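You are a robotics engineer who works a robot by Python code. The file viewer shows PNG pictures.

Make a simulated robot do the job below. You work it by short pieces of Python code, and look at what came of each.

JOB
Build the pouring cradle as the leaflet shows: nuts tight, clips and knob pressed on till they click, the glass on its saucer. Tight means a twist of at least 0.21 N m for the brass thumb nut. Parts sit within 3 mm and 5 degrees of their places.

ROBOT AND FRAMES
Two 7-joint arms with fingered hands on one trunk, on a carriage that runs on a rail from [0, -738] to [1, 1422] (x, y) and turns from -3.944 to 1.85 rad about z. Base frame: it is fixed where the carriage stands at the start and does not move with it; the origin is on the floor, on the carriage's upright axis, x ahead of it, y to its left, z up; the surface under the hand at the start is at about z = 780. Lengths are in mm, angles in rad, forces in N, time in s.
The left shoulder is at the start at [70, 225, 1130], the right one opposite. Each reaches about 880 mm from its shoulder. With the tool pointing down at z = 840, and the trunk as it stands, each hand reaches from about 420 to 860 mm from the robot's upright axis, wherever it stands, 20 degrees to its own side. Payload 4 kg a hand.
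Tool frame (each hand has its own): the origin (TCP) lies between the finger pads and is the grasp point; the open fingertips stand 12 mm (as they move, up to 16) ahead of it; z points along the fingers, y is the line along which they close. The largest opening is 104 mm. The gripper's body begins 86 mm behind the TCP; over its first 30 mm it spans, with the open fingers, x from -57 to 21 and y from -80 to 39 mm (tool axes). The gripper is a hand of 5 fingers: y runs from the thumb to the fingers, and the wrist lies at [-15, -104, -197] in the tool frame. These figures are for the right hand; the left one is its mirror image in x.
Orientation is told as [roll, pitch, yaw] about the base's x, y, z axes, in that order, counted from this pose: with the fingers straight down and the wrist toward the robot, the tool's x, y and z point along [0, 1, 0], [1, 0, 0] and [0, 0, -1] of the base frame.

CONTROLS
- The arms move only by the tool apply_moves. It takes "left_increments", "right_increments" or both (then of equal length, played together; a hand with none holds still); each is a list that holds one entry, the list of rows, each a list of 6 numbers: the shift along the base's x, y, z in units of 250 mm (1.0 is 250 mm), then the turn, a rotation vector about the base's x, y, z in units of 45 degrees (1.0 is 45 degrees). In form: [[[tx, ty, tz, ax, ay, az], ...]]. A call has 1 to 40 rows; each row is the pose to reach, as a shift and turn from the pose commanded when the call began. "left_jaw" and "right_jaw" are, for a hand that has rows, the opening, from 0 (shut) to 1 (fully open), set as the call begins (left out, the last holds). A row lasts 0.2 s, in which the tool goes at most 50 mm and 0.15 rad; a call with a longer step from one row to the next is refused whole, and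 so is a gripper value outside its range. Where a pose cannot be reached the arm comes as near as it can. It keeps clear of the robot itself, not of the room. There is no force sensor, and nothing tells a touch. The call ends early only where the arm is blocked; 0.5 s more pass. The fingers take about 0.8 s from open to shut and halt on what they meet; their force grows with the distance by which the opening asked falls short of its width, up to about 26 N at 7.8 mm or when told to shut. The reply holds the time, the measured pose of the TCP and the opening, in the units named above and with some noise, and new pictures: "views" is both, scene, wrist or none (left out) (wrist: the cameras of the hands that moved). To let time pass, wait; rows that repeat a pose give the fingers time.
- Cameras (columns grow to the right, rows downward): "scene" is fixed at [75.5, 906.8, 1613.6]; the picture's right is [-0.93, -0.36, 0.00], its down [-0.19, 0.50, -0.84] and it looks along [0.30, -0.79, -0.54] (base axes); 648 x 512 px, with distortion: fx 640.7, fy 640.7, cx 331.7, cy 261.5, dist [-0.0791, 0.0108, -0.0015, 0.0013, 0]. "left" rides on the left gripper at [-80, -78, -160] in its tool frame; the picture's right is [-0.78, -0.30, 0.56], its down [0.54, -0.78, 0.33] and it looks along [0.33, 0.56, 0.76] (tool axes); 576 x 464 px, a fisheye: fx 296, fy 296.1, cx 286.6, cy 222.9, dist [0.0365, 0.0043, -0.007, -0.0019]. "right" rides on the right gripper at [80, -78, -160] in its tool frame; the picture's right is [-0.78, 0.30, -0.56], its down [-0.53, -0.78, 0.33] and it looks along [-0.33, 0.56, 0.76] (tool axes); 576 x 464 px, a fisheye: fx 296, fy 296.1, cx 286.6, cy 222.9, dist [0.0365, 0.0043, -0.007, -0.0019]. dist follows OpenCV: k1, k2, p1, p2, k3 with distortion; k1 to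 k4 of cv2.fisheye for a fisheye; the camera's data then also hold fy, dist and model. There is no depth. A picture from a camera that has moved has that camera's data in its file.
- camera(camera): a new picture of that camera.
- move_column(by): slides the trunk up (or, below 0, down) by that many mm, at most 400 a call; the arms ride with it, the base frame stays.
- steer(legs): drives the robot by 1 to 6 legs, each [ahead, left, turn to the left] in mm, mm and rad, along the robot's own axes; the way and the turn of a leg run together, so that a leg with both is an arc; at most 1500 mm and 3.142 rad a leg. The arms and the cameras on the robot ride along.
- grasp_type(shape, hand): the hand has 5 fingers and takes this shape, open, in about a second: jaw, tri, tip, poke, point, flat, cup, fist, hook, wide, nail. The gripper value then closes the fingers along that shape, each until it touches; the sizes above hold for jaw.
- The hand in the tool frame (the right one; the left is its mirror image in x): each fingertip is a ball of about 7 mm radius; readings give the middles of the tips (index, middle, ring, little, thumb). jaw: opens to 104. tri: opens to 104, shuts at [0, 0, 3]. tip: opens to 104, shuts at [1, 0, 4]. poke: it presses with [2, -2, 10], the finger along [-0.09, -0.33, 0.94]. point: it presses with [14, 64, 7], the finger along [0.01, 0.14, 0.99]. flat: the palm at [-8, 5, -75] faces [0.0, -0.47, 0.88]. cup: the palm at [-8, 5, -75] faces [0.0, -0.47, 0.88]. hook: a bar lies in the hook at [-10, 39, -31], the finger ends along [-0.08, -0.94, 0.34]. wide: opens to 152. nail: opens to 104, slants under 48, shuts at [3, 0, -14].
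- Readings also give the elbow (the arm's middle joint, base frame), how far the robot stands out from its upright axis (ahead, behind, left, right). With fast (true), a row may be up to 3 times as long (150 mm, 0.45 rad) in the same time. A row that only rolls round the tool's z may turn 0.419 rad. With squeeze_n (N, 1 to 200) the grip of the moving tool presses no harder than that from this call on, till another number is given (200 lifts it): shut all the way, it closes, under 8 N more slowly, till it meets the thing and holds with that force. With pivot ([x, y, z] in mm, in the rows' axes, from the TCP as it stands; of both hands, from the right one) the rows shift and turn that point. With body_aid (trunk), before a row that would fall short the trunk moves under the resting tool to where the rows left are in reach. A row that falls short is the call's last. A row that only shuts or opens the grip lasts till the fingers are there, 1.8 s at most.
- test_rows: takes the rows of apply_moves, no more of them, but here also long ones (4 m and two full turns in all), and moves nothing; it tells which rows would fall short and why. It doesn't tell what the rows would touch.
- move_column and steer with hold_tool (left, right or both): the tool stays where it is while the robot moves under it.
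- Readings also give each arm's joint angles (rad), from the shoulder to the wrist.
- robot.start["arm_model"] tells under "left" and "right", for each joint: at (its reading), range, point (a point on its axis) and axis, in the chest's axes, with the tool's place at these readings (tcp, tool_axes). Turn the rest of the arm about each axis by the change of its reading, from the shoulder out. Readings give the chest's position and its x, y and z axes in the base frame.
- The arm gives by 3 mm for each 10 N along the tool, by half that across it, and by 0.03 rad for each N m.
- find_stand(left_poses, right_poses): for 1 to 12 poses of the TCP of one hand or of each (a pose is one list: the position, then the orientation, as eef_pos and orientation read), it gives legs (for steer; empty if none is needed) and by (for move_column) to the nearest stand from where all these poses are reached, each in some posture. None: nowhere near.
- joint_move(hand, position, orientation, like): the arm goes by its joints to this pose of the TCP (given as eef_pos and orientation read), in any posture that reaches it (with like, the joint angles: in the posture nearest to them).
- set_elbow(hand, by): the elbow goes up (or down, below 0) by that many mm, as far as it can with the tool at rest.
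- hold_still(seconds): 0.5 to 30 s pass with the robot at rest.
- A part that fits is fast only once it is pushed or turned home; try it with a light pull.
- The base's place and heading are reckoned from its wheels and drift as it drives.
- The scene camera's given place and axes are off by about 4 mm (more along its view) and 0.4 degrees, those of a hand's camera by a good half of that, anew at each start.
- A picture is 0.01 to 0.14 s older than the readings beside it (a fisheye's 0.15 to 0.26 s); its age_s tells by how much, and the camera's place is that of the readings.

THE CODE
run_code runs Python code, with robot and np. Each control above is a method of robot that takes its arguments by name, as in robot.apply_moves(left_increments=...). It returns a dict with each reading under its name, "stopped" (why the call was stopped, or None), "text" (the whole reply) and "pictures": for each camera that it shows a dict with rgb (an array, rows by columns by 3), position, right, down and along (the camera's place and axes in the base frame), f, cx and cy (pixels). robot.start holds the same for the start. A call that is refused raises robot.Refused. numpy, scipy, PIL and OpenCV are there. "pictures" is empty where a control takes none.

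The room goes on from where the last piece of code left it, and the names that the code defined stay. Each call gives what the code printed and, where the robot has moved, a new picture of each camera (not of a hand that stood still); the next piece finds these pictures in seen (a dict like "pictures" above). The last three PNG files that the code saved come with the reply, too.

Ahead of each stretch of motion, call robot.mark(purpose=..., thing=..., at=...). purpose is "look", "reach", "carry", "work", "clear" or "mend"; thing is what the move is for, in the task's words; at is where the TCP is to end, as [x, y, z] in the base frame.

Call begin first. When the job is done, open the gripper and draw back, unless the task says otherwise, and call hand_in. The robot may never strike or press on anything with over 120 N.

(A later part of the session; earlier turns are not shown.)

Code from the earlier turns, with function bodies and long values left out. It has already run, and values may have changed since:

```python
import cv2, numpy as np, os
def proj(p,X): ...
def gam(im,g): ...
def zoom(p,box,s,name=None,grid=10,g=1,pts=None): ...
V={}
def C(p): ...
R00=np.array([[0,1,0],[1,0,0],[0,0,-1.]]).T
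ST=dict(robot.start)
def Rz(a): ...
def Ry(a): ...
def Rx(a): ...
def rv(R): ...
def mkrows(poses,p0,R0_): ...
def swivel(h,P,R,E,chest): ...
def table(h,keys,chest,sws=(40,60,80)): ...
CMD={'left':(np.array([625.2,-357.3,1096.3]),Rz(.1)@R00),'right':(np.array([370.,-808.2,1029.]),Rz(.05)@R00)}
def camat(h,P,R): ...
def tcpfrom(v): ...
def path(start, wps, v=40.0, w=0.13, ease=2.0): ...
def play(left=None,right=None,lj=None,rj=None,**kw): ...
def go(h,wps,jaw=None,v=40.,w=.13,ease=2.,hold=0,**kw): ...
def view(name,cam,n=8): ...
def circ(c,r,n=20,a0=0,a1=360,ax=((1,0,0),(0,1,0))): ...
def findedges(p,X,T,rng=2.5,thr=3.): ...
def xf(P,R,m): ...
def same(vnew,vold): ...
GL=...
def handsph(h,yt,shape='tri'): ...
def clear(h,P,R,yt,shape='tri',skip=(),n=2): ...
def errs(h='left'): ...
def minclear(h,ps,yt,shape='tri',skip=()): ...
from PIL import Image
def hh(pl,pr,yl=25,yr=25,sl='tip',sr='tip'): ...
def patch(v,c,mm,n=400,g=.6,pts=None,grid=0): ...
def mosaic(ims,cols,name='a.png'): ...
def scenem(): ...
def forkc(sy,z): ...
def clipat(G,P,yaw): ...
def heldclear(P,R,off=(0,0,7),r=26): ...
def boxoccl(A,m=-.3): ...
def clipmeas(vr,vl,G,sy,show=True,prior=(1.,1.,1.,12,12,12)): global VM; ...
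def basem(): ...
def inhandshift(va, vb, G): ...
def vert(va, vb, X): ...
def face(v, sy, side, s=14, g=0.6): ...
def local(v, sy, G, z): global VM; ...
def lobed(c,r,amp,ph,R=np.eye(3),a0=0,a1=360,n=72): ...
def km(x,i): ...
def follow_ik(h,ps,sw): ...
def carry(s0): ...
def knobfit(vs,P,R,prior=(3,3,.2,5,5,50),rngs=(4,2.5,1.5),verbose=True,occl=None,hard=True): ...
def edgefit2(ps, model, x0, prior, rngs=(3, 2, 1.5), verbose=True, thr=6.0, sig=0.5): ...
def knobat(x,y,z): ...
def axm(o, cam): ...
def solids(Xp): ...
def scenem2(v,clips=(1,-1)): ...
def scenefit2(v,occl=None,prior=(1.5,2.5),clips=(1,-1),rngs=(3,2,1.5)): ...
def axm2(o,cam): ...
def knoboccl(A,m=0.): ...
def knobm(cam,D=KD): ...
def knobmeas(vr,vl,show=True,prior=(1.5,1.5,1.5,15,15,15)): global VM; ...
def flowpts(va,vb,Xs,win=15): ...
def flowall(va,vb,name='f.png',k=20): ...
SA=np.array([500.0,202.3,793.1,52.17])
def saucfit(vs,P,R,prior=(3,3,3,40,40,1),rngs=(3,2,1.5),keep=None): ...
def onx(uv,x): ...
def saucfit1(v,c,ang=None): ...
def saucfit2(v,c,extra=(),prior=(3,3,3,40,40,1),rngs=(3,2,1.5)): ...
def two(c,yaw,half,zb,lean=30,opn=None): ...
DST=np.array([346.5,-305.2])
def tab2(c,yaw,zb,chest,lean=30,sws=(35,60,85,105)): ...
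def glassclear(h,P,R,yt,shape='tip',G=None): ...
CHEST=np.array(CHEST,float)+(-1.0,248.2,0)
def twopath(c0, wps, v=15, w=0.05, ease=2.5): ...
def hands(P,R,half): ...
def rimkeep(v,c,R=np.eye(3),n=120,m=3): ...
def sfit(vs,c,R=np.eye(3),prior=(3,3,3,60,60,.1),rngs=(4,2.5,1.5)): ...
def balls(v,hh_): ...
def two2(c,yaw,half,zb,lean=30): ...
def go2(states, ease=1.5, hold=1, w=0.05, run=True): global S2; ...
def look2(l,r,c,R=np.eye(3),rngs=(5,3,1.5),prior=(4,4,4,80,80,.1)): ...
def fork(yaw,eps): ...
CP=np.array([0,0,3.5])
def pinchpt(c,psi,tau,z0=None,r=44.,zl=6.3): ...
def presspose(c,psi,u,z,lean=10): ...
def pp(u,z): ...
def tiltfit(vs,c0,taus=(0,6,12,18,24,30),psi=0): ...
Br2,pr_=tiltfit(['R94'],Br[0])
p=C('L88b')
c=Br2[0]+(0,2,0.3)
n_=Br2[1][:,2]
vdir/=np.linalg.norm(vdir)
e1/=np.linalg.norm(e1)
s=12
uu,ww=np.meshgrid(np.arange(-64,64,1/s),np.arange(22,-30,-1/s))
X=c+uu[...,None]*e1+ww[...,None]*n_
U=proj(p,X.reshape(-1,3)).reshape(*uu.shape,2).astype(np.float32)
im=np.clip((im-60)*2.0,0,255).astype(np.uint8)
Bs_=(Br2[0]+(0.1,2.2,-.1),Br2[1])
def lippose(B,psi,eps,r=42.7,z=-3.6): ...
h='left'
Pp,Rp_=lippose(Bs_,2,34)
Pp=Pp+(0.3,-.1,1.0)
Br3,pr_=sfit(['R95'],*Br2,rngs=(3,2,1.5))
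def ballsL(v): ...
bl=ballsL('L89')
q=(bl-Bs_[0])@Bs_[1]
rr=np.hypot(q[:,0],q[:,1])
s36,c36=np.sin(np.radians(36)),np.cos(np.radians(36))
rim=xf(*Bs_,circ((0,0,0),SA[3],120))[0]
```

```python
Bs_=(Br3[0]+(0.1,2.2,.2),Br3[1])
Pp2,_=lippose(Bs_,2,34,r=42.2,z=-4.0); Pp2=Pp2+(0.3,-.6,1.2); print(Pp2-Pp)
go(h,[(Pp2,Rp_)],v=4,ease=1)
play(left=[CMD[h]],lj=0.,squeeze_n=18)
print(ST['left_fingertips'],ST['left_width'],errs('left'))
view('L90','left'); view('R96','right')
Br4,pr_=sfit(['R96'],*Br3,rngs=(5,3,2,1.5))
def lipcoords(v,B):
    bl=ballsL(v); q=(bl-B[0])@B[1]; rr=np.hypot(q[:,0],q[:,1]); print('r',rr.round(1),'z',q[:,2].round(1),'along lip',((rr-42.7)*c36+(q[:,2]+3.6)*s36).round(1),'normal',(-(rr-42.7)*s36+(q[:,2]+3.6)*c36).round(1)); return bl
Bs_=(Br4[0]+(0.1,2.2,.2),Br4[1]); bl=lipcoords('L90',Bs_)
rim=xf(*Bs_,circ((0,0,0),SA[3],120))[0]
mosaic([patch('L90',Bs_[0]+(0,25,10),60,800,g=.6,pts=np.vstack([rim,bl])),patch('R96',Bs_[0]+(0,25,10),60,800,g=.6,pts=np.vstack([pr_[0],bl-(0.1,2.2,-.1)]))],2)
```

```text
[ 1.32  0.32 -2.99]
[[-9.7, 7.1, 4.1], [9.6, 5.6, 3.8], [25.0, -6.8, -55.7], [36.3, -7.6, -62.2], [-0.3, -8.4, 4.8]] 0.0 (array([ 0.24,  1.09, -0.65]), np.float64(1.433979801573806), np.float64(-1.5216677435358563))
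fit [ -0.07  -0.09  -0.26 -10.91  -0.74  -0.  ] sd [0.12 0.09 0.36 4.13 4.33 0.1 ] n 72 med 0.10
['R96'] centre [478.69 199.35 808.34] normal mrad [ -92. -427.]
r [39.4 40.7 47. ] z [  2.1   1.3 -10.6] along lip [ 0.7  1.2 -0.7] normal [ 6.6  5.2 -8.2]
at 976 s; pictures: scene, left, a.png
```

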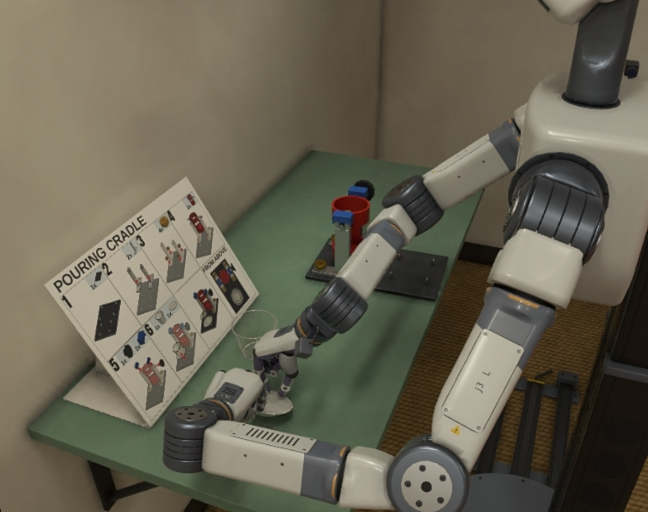

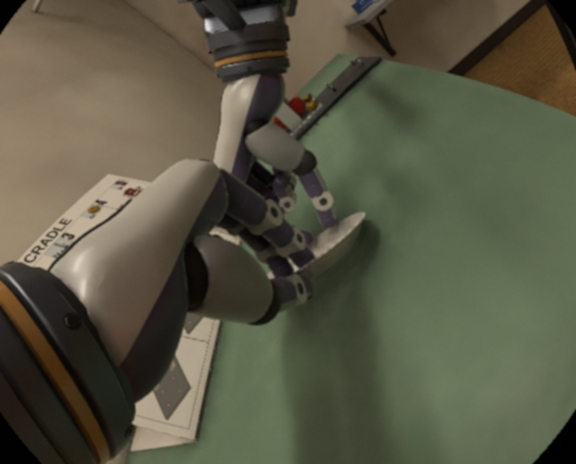

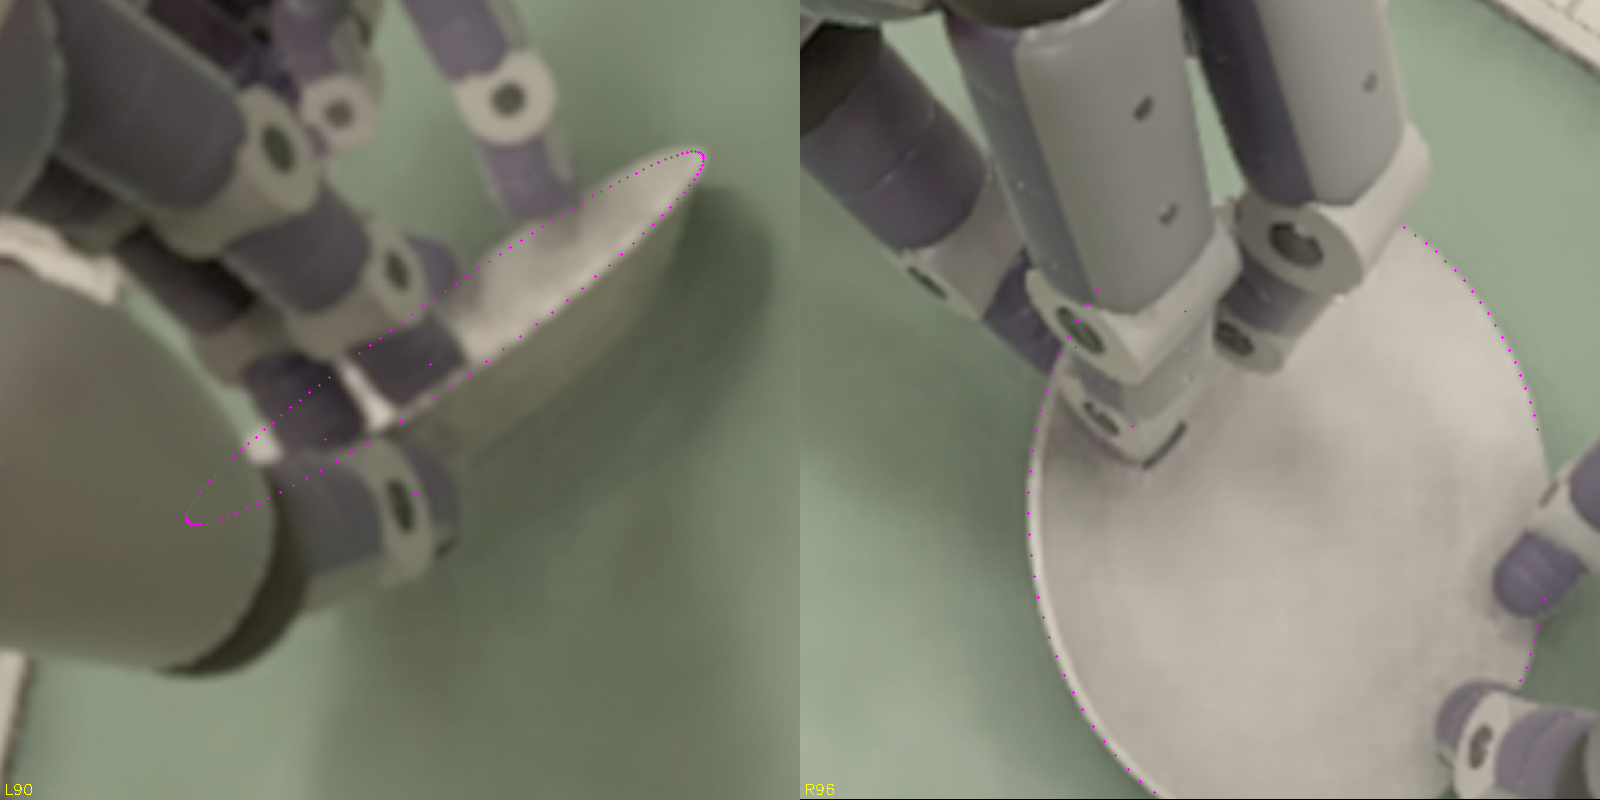

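```python
Pr1=CMD['right'][0]+(-25,-35,50); Rr1=Rz(0)@R00@Ry(18)
pr=path(CMD['right'],[(CMD['right'][0]+(0,0,14),CMD['right'][1],7),(Pr1,Rr1,20)],w=.1,ease=2)
print([glassclear('right',*p,13)[0] for p in pr])
pin=CMD['left'][0]+CMD['left'][1]@CP; R1=fork(0,47)
pl=[CMD['left']]*2+path(CMD['left'],[(pin+(0,0,3)-R1@CP,R1,4)],w=.05,ease=2)
robot.mark(purpose='carry',thing='saucer',at=list(pinchpt(DST,0,6,792.7)))
n=max(len(pl),len(pr))+1
play(left=pl+[pl[-1]]*(n-len(pl)),right=pr+[pr[-1]]*(n-len(pr)))
print(ST['left_fingertips'],ST['left_width'],errs('left'))
Pt,Rt=tcpfrom('L90'); GS=(Rt.T@(Bs_[0]-Pt),Rt.T@Bs_[1])
view('L91','left'); view('R97','right')
def heldfit(l,r,G,sags=(0,4,8,12,16),off=np.array([0.1,2.2,.2])):
    Pt,Rt=tcpfrom(l); best=None
    for sg in sags:
        Rs=Rx(-sg*SGN); c=Pt+Rt@(CP+Rs@(G[0]-CP))-off; R=Rt@Rs@G[1]
        m=circ((0,0,0),SA[3],120); k=rimkeep(r,c,R); X,T=xf(c,R,(m[0][k],m[1][k])); ok=findedges(C(r),X,T,2.5,8)[2]
        if best is None or ok.mean()>best[0]: best=(ok.mean(),c,R,sg)
    print('start sag',best[3],best[0]); B,_=sfit([r],best[1],best[2],prior=(4,4,4,80,80,.1),rngs=(5,3,2,1.5)); B,pp=sfit([r],*B,rngs=(2,1.5))
    Bl=(B[0]+off,B[1]); bl=lipcoords(l,Bl); G2=(Rt.T@(Bl[0]-Pt),Rt.T@Bl[1]); n_=G2[1][:,2]
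    print('in hand',G2[0].round(1),'lip angle in hand %.1f roll %.1f'%(np.degrees(np.arctan2(-n_[2],n_[1])),np.degrees(np.arcsin(n_[0]))),'tilt %.1f'%np.degrees(np.arccos(B[1][2,2])),'lowest foot z %.1f'%xf(*B,circ((0,0,-11.9),36.7,60))[0][:,2].min())
    rim=xf(*Bl,circ((0,0,0),SA[3],120))[0]
    mosaic([patch(l,Bl[0]+(0,15,0),70,800,g=.6,pts=np.vstack([rim,bl])),patch(r,Bl[0]+(0,15,0),70,800,g=.6,pts=pp[0])],2); return B,G2
Pt,Rt=tcpfrom('L91'); SGN=1 if (Rt@Rx(-5)@(GS[0]-CP))[2]<(Rt@(GS[0]-CP))[2] else -1
n_=GS[1][:,2]; print('before: lip angle in hand',np.degrees(np.arctan2(-n_[2],n_[1])),GS[0])
B5,GS2=heldfit('L91','R97',GS)
```

```text
[np.float64(20.9), np.float64(20.9), np.float64(19.4), np.float64(19.5), np.float64(24.2), np.float64(30.2), np.float64(32.8)]
[[-9.5, 5.4, 4.0], [8.0, 5.8, 3.9], [25.3, -4.5, -65.7], [37.6, -4.5, -71.3], [-0.7, -6.5, 3.9]] 0.0 (array([ 1.09, -0.13, -1.51]), np.float64(2.42902802997044), np.float64(-1.0227148099670447))
before: lip angle in hand 36.62694835088262 [-0.41 28.15 36.15]
start sag 4 1.0
fit [-0.4  -0.15  0.04  6.16 13.59  0.  ] sd [0.13 0.1  0.37 4.74 5.22 0.1 ] n 107 med 0.11
['R97'] centre [475.96 195.99 818.48] normal mrad [  27. -249.]
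fit [-0.   -0.    0.01  0.15  0.12  0.  ] sd [0.13 0.1  0.36 4.73 5.19 0.1 ] n 107 med 0.11
['R97'] centre [475.95 195.99 818.49] normal mrad [  28. -249.]
r [40.7 40.6 46.2] z [ 0.6  1.4 -9.2] along lip [ 0.9  1.3 -0.4] normal [ 4.5  5.3 -6.6]
in hand [-0.8 26.  38.1] lip angle in hand 32.3 roll 1.5 tilt 14.5 lowest foot z 797.8
at 979 s; pictures: scene, right, left, a.png
```

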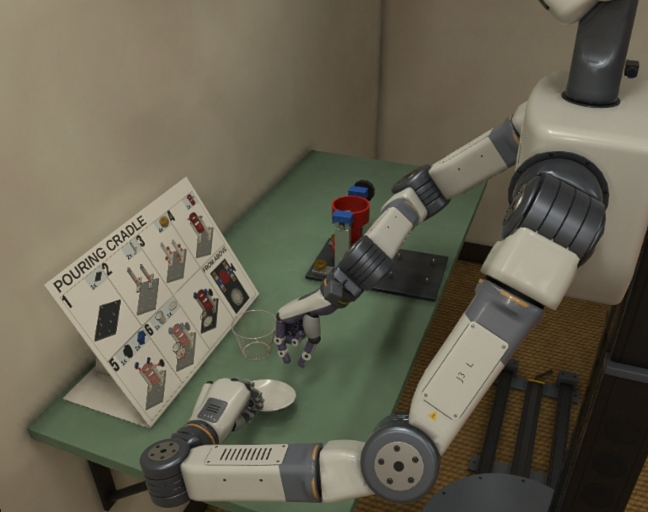

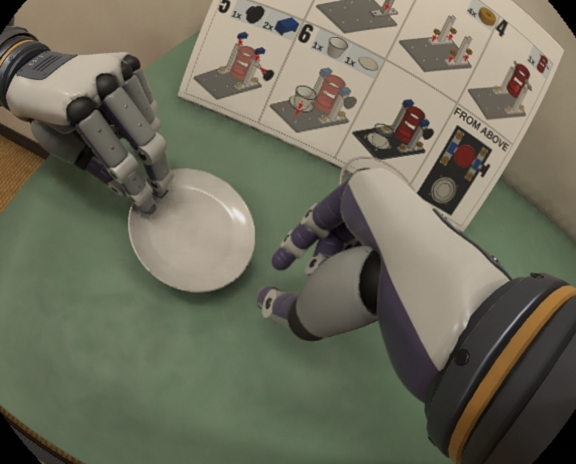

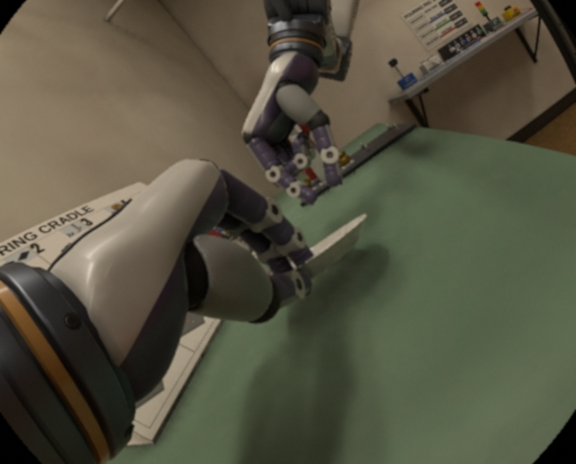

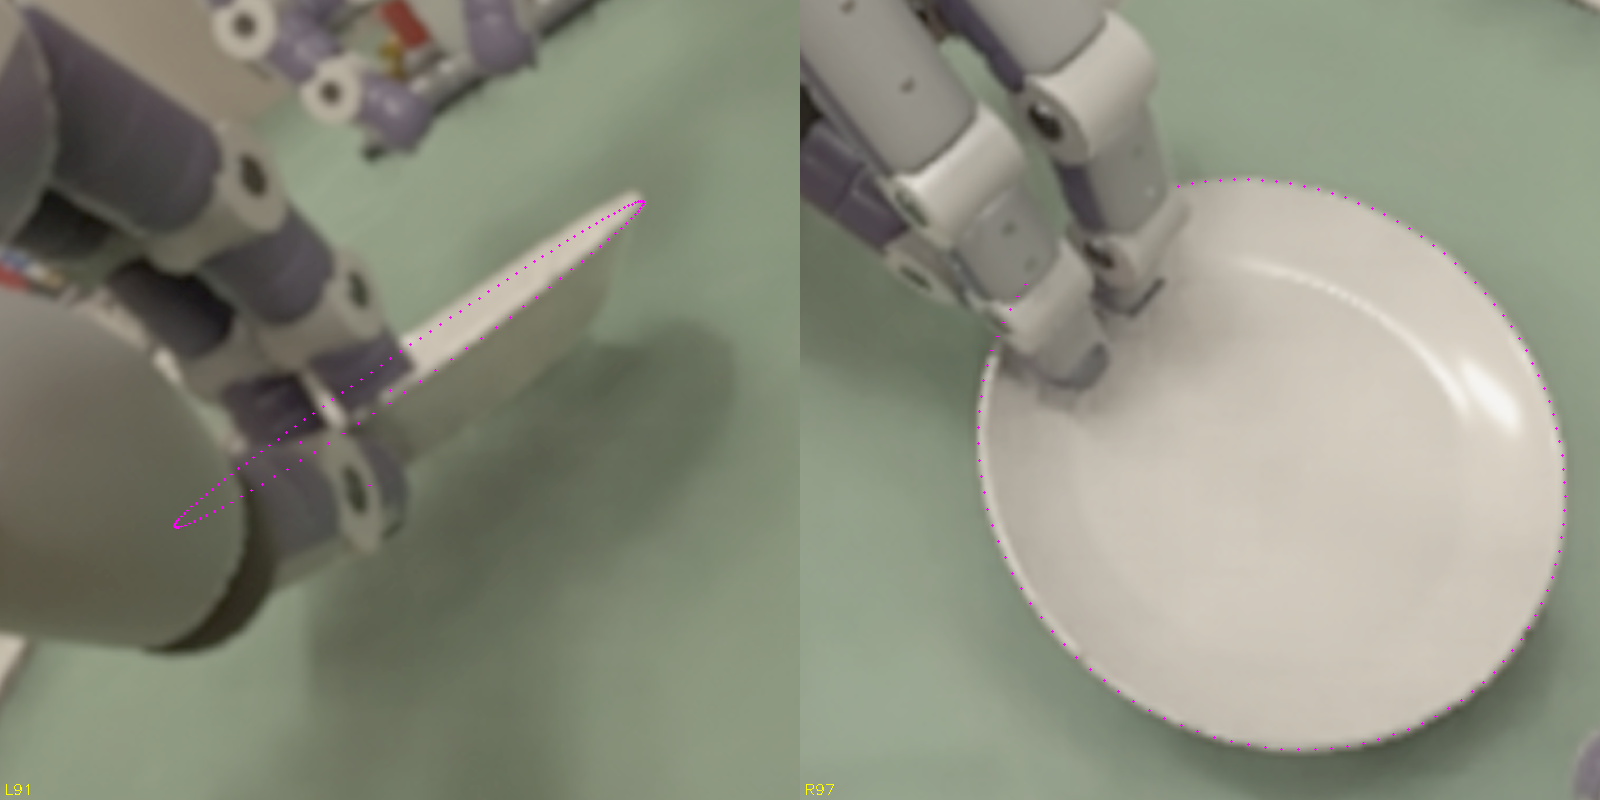

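```python
YD=-6; RD=fork(YD,42)
def tcp_for_saucer(c,R,G): return np.array(c,float)-R@G[0]
Pd=tcp_for_saucer((346.5,-305.5,838),RD,GS2); nd=RD@GS2[1][:,2]; print(Pd,nd,np.degrees(np.arccos(nd[2])))
Rm=fork(-3,44)
pl=path(CMD['left'],[(tcp_for_saucer((440,120,838),R1,GS2),R1,24),(tcp_for_saucer((372,-60,845),Rm,GS2),Rm,34),(tcp_for_saucer((348,-240,843),RD,GS2),RD,32),(Pd,RD,20)],w=.05,ease=3)
RO=Rz(0)@R00@Ry(30); PO=np.array([345,-425,872.])
pr=path(CMD['right'],[((400,10,862),Rz(0)@R00@Ry(24),36),((362,-160,862),RO,42),((348,-330,866),RO,38),(PO,RO,28)],w=.1,ease=2)
print(len(pl),len(pr)); n=max(len(pl),len(pr))+1; pl+=[pl[-1]]*(n-len(pl)); pr+=[pr[-1]]*(n-len(pr))
def saucerpts(P,R,G): 
    B=(P+R@G[0],R@G[1]); return np.vstack([xf(*B,circ((0,0,0),52.2,36))[0],xf(*B,circ((0,0,-11.9),36.7,36))[0]])
def s2hand(pl,pr):
    X,r,_=handsph('right',13,'tip'); return [round((np.linalg.norm(saucerpts(*a,GS2)[:,None]-(X@b[1].T+b[0])[None],axis=2)-r).min()) for a,b in zip(pl,pr)]
print('saucer-right hand',s2hand(pl,pr))
print('glass',min(glassclear('left',*p,7,'tri') for p in pl),min(glassclear('right',*p,13) for p in pr),min(np.hypot(*(saucerpts(*p,GS2)[:,:2]-GL[:2]).T).min()-44 for p in pl))
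print(minclear('left',pl,7,'tri'),'|',minclear('right',pr,13,'tip'),'| lowest',[round(saucerpts(*p,GS2)[:,2].min()) for p in pl])
print(robot.test_rows(left_increments=mkrows(pl,*CMD['left']),right_increments=mkrows(pr,*CMD['right']))['text'][:200])
c=camat('right',PO,RO); print([proj(c,np.array(X)).round(0) for X in ((346.5,-305,800),(389.8,-343.9,808),(307.6,-348.6,808),(385,-262,808),(303.7,-266,808))])
```

```text
[ 352.08 -260.16  844.2 ] [ 0.01 -0.17  0.99] 9.846847705986754
22 18
saucer-right hand [38, 47, 60, 69, 80, 90, 98, 106, 113, 119, 124, 131, 136, 138, 136, 134, 127, 113, 94, 81, 73, 70, 70]
glass (np.float64(71.2), 'curl') (np.float64(35.8), 'curl') 40.74544280732346
33.7:gFL/thumb | 48.4:ring/curl | lowest [800, 802, 806, 811, 815, 818, 820, 821, 823, 824, 825, 826, 826, 825, 825, 825, 825, 824, 822, 821, 820, 820, 820]
every row is in reach
left fingertips at the last pose, as now bent (base frame): [[342.0, -266.0, 845.0], [359.0, -268.0, 845.0], [382.0, -210.0, 883.0], [394.0, -208.0, 887.0], [352.0, -258.0, 836.0
[array([153., 263.]), array([206., 235.]), array([172., 314.]), array([135., 215.]), array([ 96., 283.])]
at 979 s; pictures: scene
```

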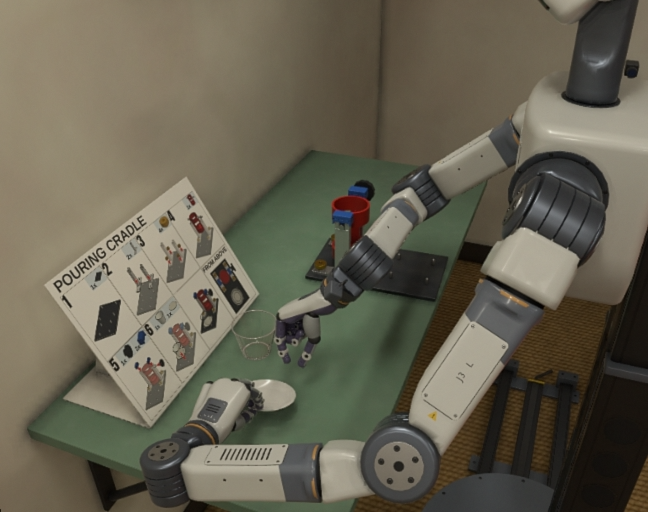

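```python
Pd=tcp_for_saucer((346.5,-305.5,840),RD,GS2)
pl=path(CMD['left'],[(tcp_for_saucer((440,120,836),R1,GS2),R1,24),(tcp_for_saucer((372,-60,846),Rm,GS2),Rm,34),(tcp_for_saucer((348,-240,848),RD,GS2),RD,32),(Pd,RD,20)],w=.05,ease=3)
RO=Rz(0)@R00@Ry(24); PO=np.array([345,-418,870.])
pr=path(CMD['right'],[((400,10,862),Rz(0)@R00@Ry(22),36),((362,-160,862),RO,42),((348,-330,866),RO,38),(PO,RO,28)],w=.1,ease=2)
n=max(len(pl),len(pr))+1; pl+=[pl[-1]]*(n-len(pl)); pr+=[pr[-1]]*(n-len(pr))
t=robot.test_rows(left_increments=mkrows(pl,*CMD['left']),right_increments=mkrows(pr,*CMD['right']))['text']; print(t[:40],min(s2hand(pl,pr)))
assert t.startswith('every')
t0=ST['t']; play(left=pl,right=pr); print('took',ST['t']-t0,n*.2)
for hh_ in ('left','right'): print(ST[hh_+'_fingertips'],ST[hh_+'_elbow'],ST[hh_+'_joint angles'],errs(hh_))
view('L92','left'); view('R98','right')
B6,GS3=heldfit('L92','R98',GS2)
```

```text
every row is in reach
left fingertips at 38
took 4.7999999999999545 4.6000000000000005
[[-9.5, 5.4, 4.0], [8.0, 5.8, 3.9], [25.0, -4.1, -66.1], [37.6, -4.5, -71.3], [-0.7, -6.5, 3.9]] [165.8, 185.4, 902.8] [0.244, 0.04, -0.824, 1.48, 1.627, -0.867, -1.44] (array([-0.29,  0.96, -1.59]), np.float64(4.7517651727642285), np.float64(2.8601121770764975))
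[[1.6, 14.3, 3.7], [-8.1, -3.9, -47.5], [-24.8, -7.5, -55.6], [-36.1, -8.6, -61.6], [-0.6, -14.6, 3.6]] [42.9, -599.7, 1279.5] [0.543, 1.798, -1.401, 2.14, 0.197, -0.019, 1.679] (array([0.7 , 0.82, 0.49]), np.float64(-2.997051599035185), np.float64(-4.436746541848019))
start sag 0 0.990990990990991
fit [-0.1   1.02  1.5   7.34  6.45  0.  ] sd [0.1  0.14 0.3  5.94 5.29 0.1 ] n 111 med 0.11
['R98'] centre [ 346.13 -306.31  839.97] normal mrad [  14. -172.]
fit [-0.   -0.    0.01 -0.11  0.14 -0.  ] sd [0.1  0.14 0.3  5.93 5.28 0.1 ] n 111 med 0.11
['R98'] centre [ 346.13 -306.31  839.98] normal mrad [  14. -172.]
r [39.5 39.5 44.9] z [ -1.   -0.1 -10.8] along lip [-1.1 -0.5 -2.4] normal [ 4.   4.7 -7.1]
in hand [-1.  26.4 36.3] lip angle in hand 31.9 roll 1.9 tilt 9.9 lowest foot z 821.9
at 984 s; pictures: scene, right, left, a.png
```

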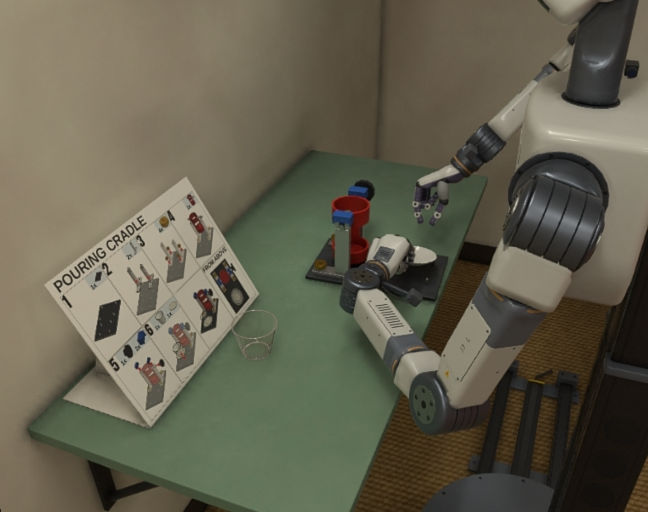

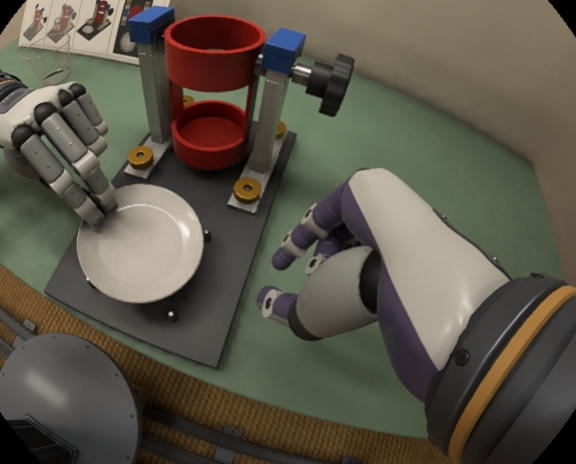

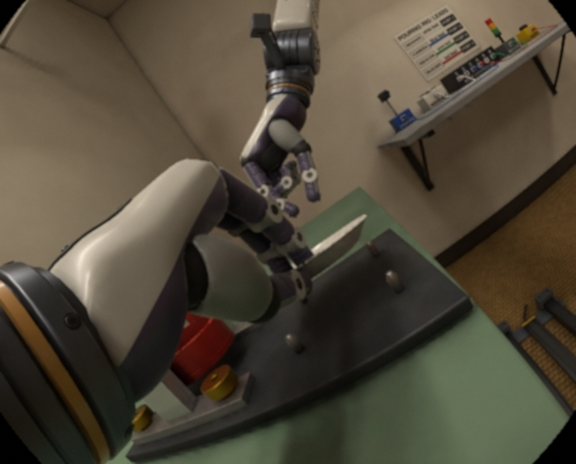

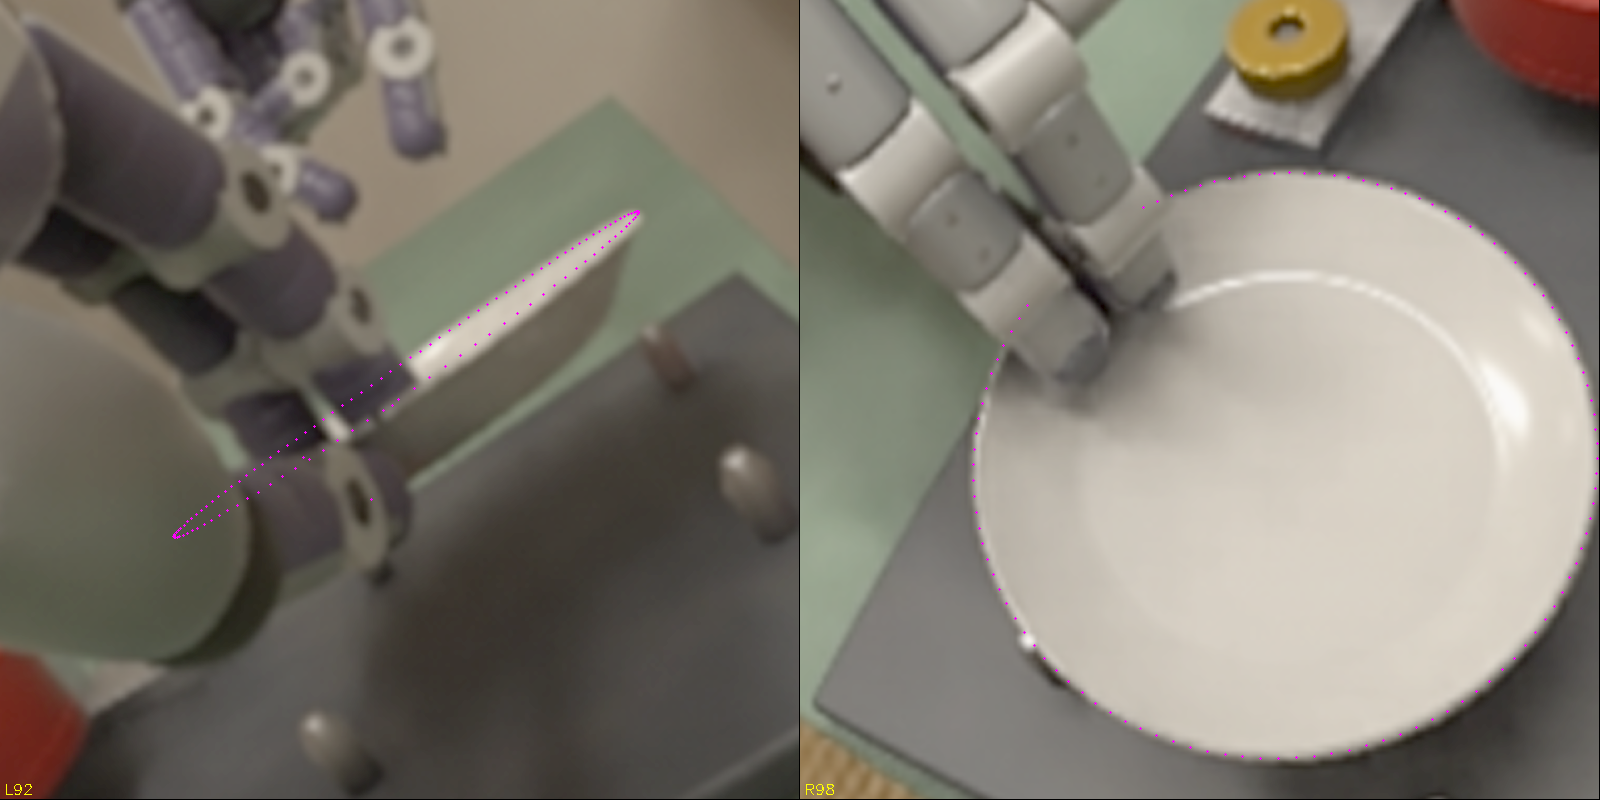

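```python
def saucoccl(B):
    def f(S): q=(S-B[0])@B[1]; r=np.hypot(q[...,0],q[...,1]); return (r<55+np.minimum(q[...,2],0))&(q[...,2]<4)&(q[...,2]>-15)
    return f
VM=3; pr_=scenefit2('R98',saucoccl(B6),prior=(2.5,3),rngs=(4,3,2,1.5)); pl_=scenefit2('L92',saucoccl(B6),prior=(2.5,3),rngs=(4,3,2,1.5)); VM=-1
PEG=np.array([(385.0,-261.8),(389.8,-343.9),(303.7,-266.3),(307.6,-348.6)])
pg=np.vstack([np.vstack([circ((*g,792.7),4,8)[0],[(*g,808.7)]]) for g in PEG])
B6,pp_=sfit(['R98'],*B6,rngs=(3,2,1.5))
mosaic([zoom(C('R98'),(30,0,370,380),2.4,g=.65,grid=0,pts=np.vstack([pr_,pg]))[:900,:810],np.pad(zoom(C('L92'),(150,190,490,464),2.4,g=.55,grid=0,pts=np.vstack([pl_,pg]))[:650,:810],((0,250),(0,0),(0,0)))],2)
```

```text
R98 dv [-0.07 -0.96  2.63 -0.43 -2.72 -1.72] n 354 med 0.25
L92 dv [-0.41 -1.21  0.7  -2.24 -1.47  3.31] n 70 med 0.24
fit [ 1.61  0.82 -1.69  0.29  1.98  0.  ] sd [0.1  0.14 0.3  5.93 5.28 0.1 ] n 110 med 0.10
['R98'] centre [ 347.73 -305.49  838.29] normal mrad [  16. -172.]
at 984 s; pictures: a.png
```

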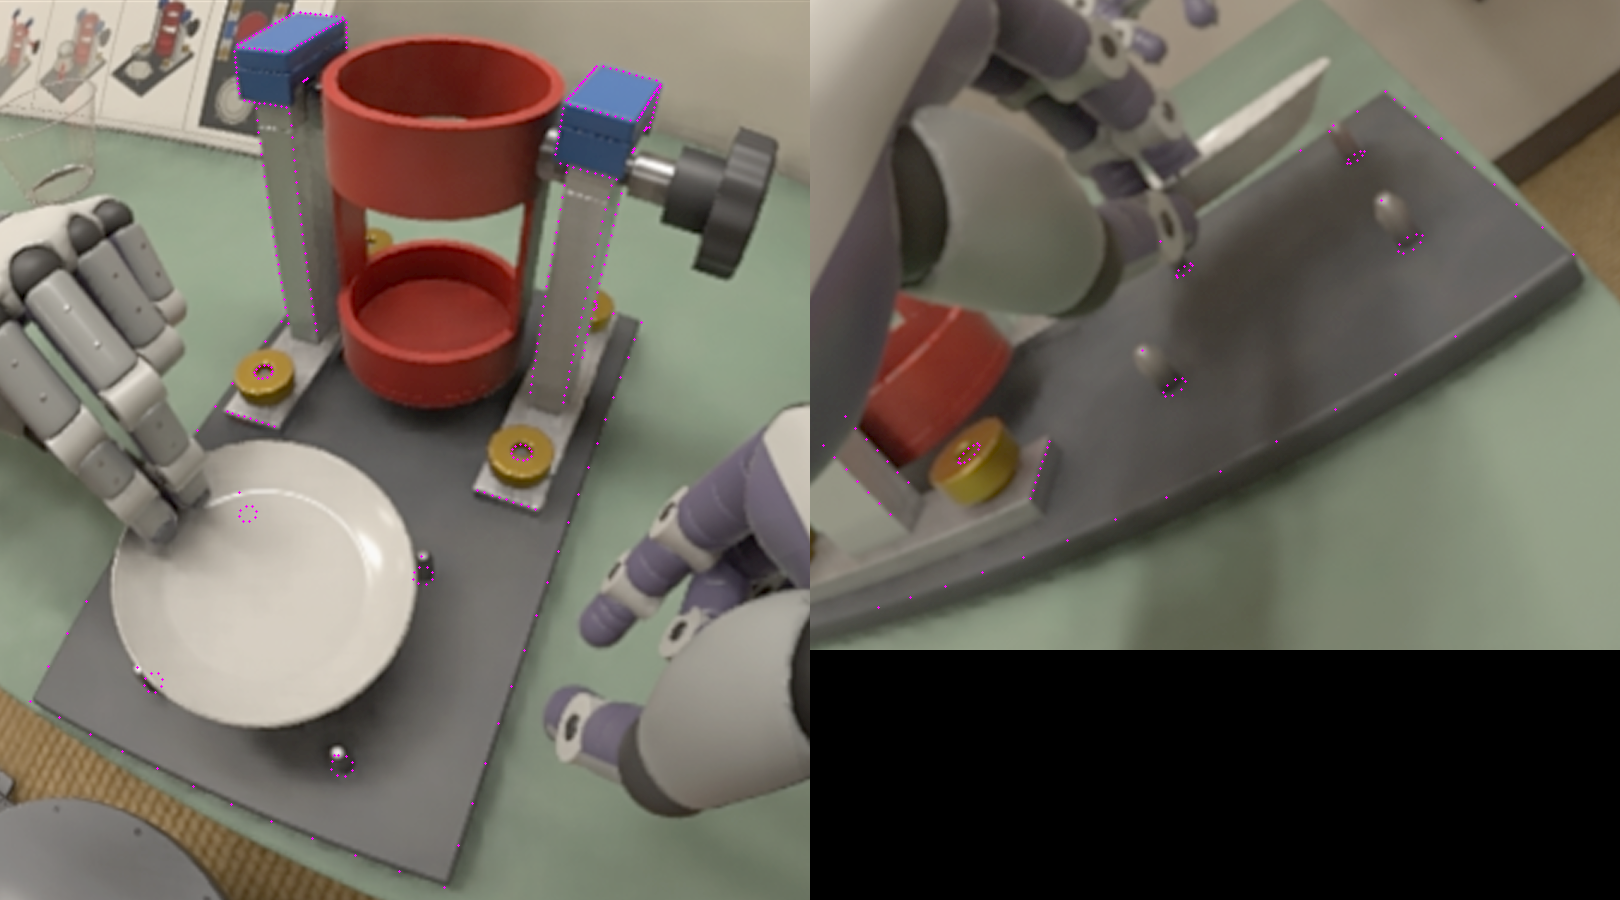

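```python
tgt=np.array([346.7,-306.5,810.7]); dP=tgt-B6[0]; P0,R0=CMD['left']; Ptd=P0+dP; print(dP,Ptd)
print(clear('left',Ptd+(0,0,-1.5-3),R0,7,'tri',n=4)); print(clear('left',Ptd+(0,0,-1.5-3),R0,14,'tri',n=4))
go('left',[(Ptd+(0,0,14),R0,6),(Ptd+(0,0,3),R0,3.5),(Ptd+(0,0,-2.5),R0,2)],ease=1.5,hold=1)
print(ST['left_fingertips'],errs('left'),ST['left_elbow'])
view('L93','left'); view('R99','right'); same('R99','R98')
B7,pp_=sfit(['R99'],tgt+(0,0,-1),Rx(-2)@B6[1],rngs=(4,3,2,1.5))
def flatc(B):
    n_=B[1][:,2]; t=np.arccos(n_[2]); d=np.array([n_[0],n_[1],0])/max(np.hypot(*n_[:2]),1e-9); return (B[0]-d*(36.7*(1-np.cos(t))+11.9*np.sin(t)))[:2]-DST,np.degrees(t),xf(*B,circ((0,0,-11.9),36.7,60))[0][:,2].min()
print(flatc(B7))
mosaic([patch('L93',B7[0]+(0,20,0),75,800,g=.55),patch('R99',B7[0],75,800,g=.65,pts=np.vstack([pp_[0],pg]))],2)
```

```text
[ -1.03  -1.01 -27.59] [ 351.05 -261.17  818.61]
7.4:plate/thumb 17.1:gFL/mid 18.9:table/thumb 27.8:gNL/idx
2.2:plate/thumb 13.7:table/thumb 20.9:gFL/mid 29.1:gNL/idx
[[-9.5, 5.4, 4.0], [8.0, 5.8, 3.9], [25.0, -4.1, -66.1], [37.6, -4.5, -71.3], [-0.7, -6.5, 3.9]] (array([-0.22,  0.38, -0.91]), np.float64(4.7517651727642285), np.float64(3.0077343687692966)) [158.9, 175.9, 900.7]
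fit [-0.23 -0.98 -0.26  4.98  2.1   0.  ] sd [0.1  0.14 0.36 6.91 6.18 0.1 ] n 109 med 0.12
['R99'] centre [ 346.47 -307.48  809.44] normal mrad [  18. -143.]
(array([-0.3, -0.2]), np.float64(8.280607624796586), np.float64(792.3827797598977))
at 986 s; pictures: scene, left, a.png
```

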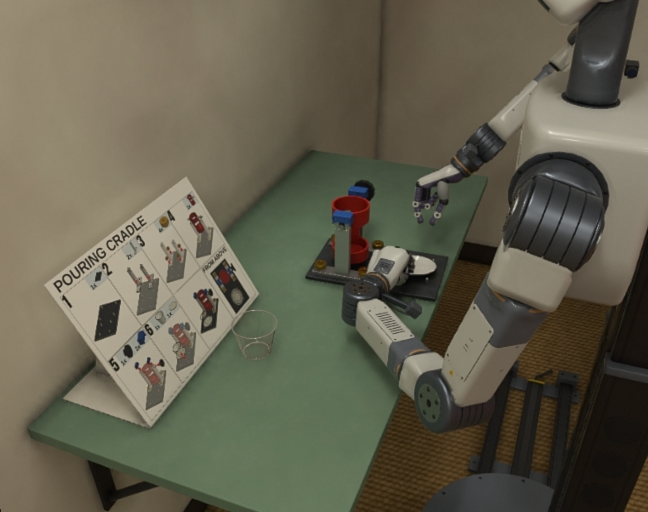

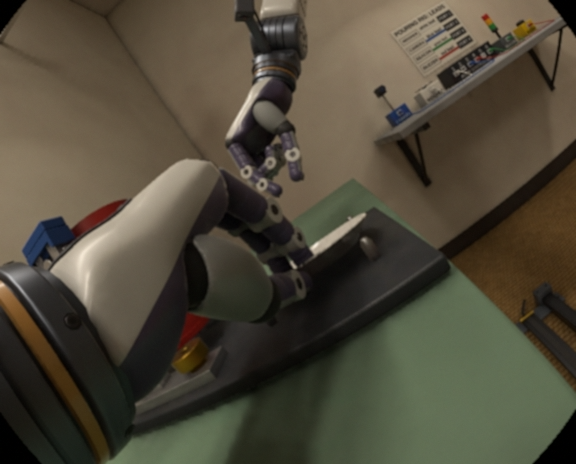

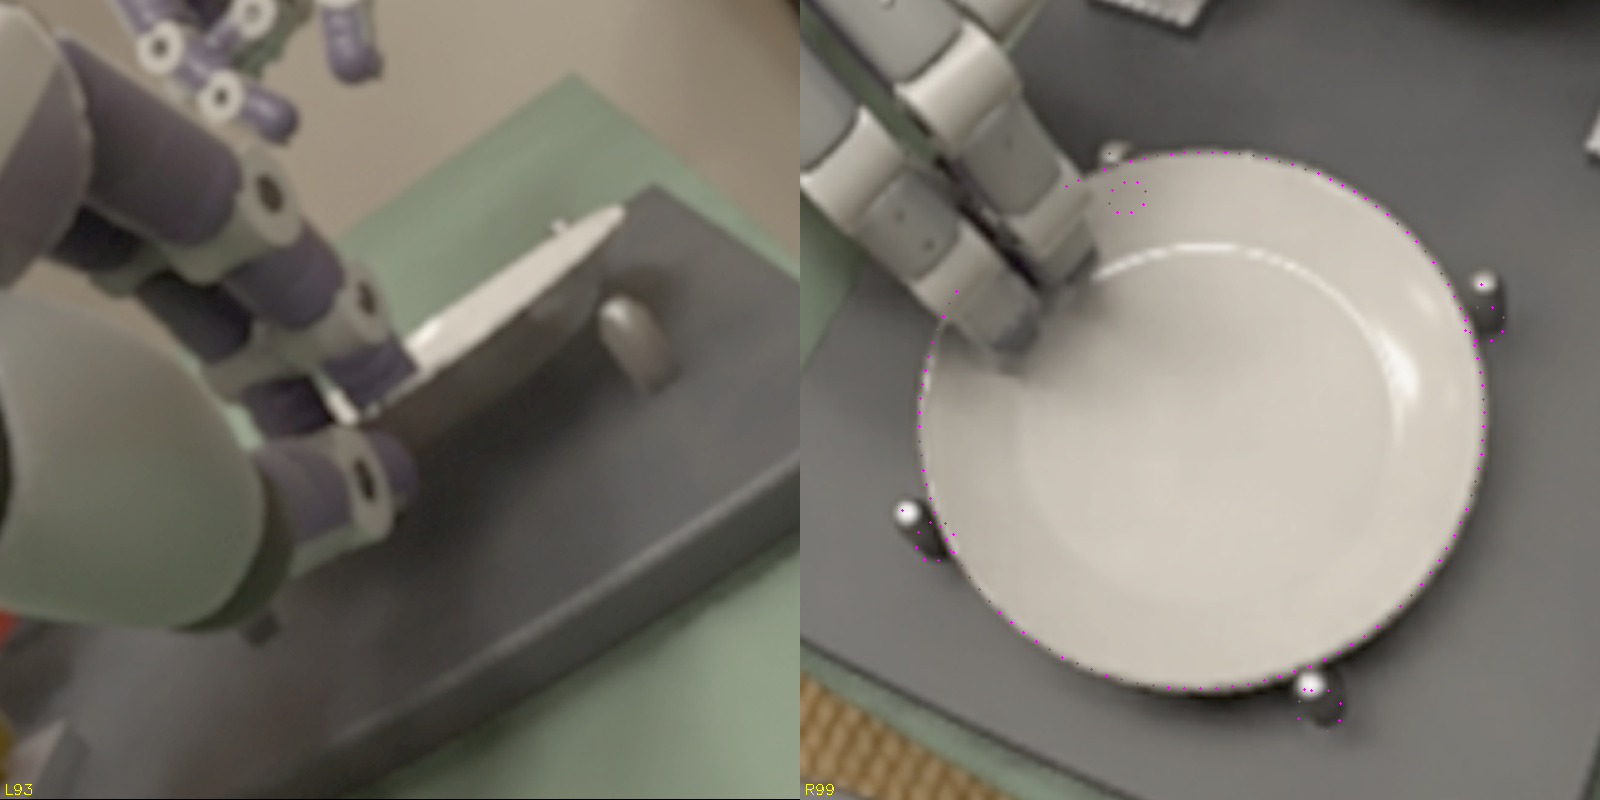

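```python
P0,R0=CMD['left']; out=Rz(YD)@np.array([0,1.,0])
robot.mark(purpose='clear',thing='saucer',at=list(P0+out*30+(0,0,12)))
play(left=[CMD['left']],lj=11/102)
print(ST['left_fingertips'],ST['left_width'],errs('left'))
view('R100','right',4); same('R100','R98'); B8,pp_=sfit(['R100'],B7[0]+(0,0,-2),Rx(-3)@B7[1],rngs=(4,3,2,1.5)); print(flatc(B8))
go('left',[(P0+out*13+(0,0,-1),R0,2),(P0+out*26+(0,0,6),R0,6)],ease=1.5,hold=1)
view('L94','left'); view('R101','right'); same('R101','R98')
B9,pp_=sfit(['R101'],(*DST,804.6),rngs=(4,3,2,1.5)); print(flatc(B9),errs('left'))
mosaic([patch('L94',B9[0]+(0,20,0),75,800,g=.55),patch('R101',B9[0],75,800,g=.65,pts=np.vstack([pp_[0],pg]))],2)
```

```text
[[-9.0, 12.9, 5.1], [7.4, 12.8, 3.7], [24.4, -6.4, -59.4], [36.2, -8.5, -64.8], [-0.7, -14.0, 3.7]] 10.3 (array([-1.02,  1.91, -2.  ]), np.float64(4.7517651727642285), np.float64(3.1811608957131137))
fit [ -0.23   1.42  -1.28 -39.38 -20.01  -0.  ] sd [0.11 0.14 0.36 6.24 5.45 0.1 ] n 111 med 0.12
['R100'] centre [ 346.24 -306.06  806.15] normal mrad [ -2. -52.]
(array([-0.24, -0.19]), np.float64(2.960327026241862), np.float64(792.3755170807048))
fit [ 0.29 -1.28 -0.6  -1.59 -6.23 -0.  ] sd [0.11 0.14 0.37 4.86 4.86 0.1 ] n 120 med 0.08
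['R101'] centre [ 346.79 -306.48  804.  ] normal mrad [-6.  2.]
(array([ 0.36, -1.3 ]), np.float64(0.36864278355378405), np.float64(791.8644655161619)) (array([ 0.63,  0.76, -1.18]), np.float64(4.7517651727642285), np.float64(3.817311315095138))
at 990 s; pictures: scene, left, a.png
```

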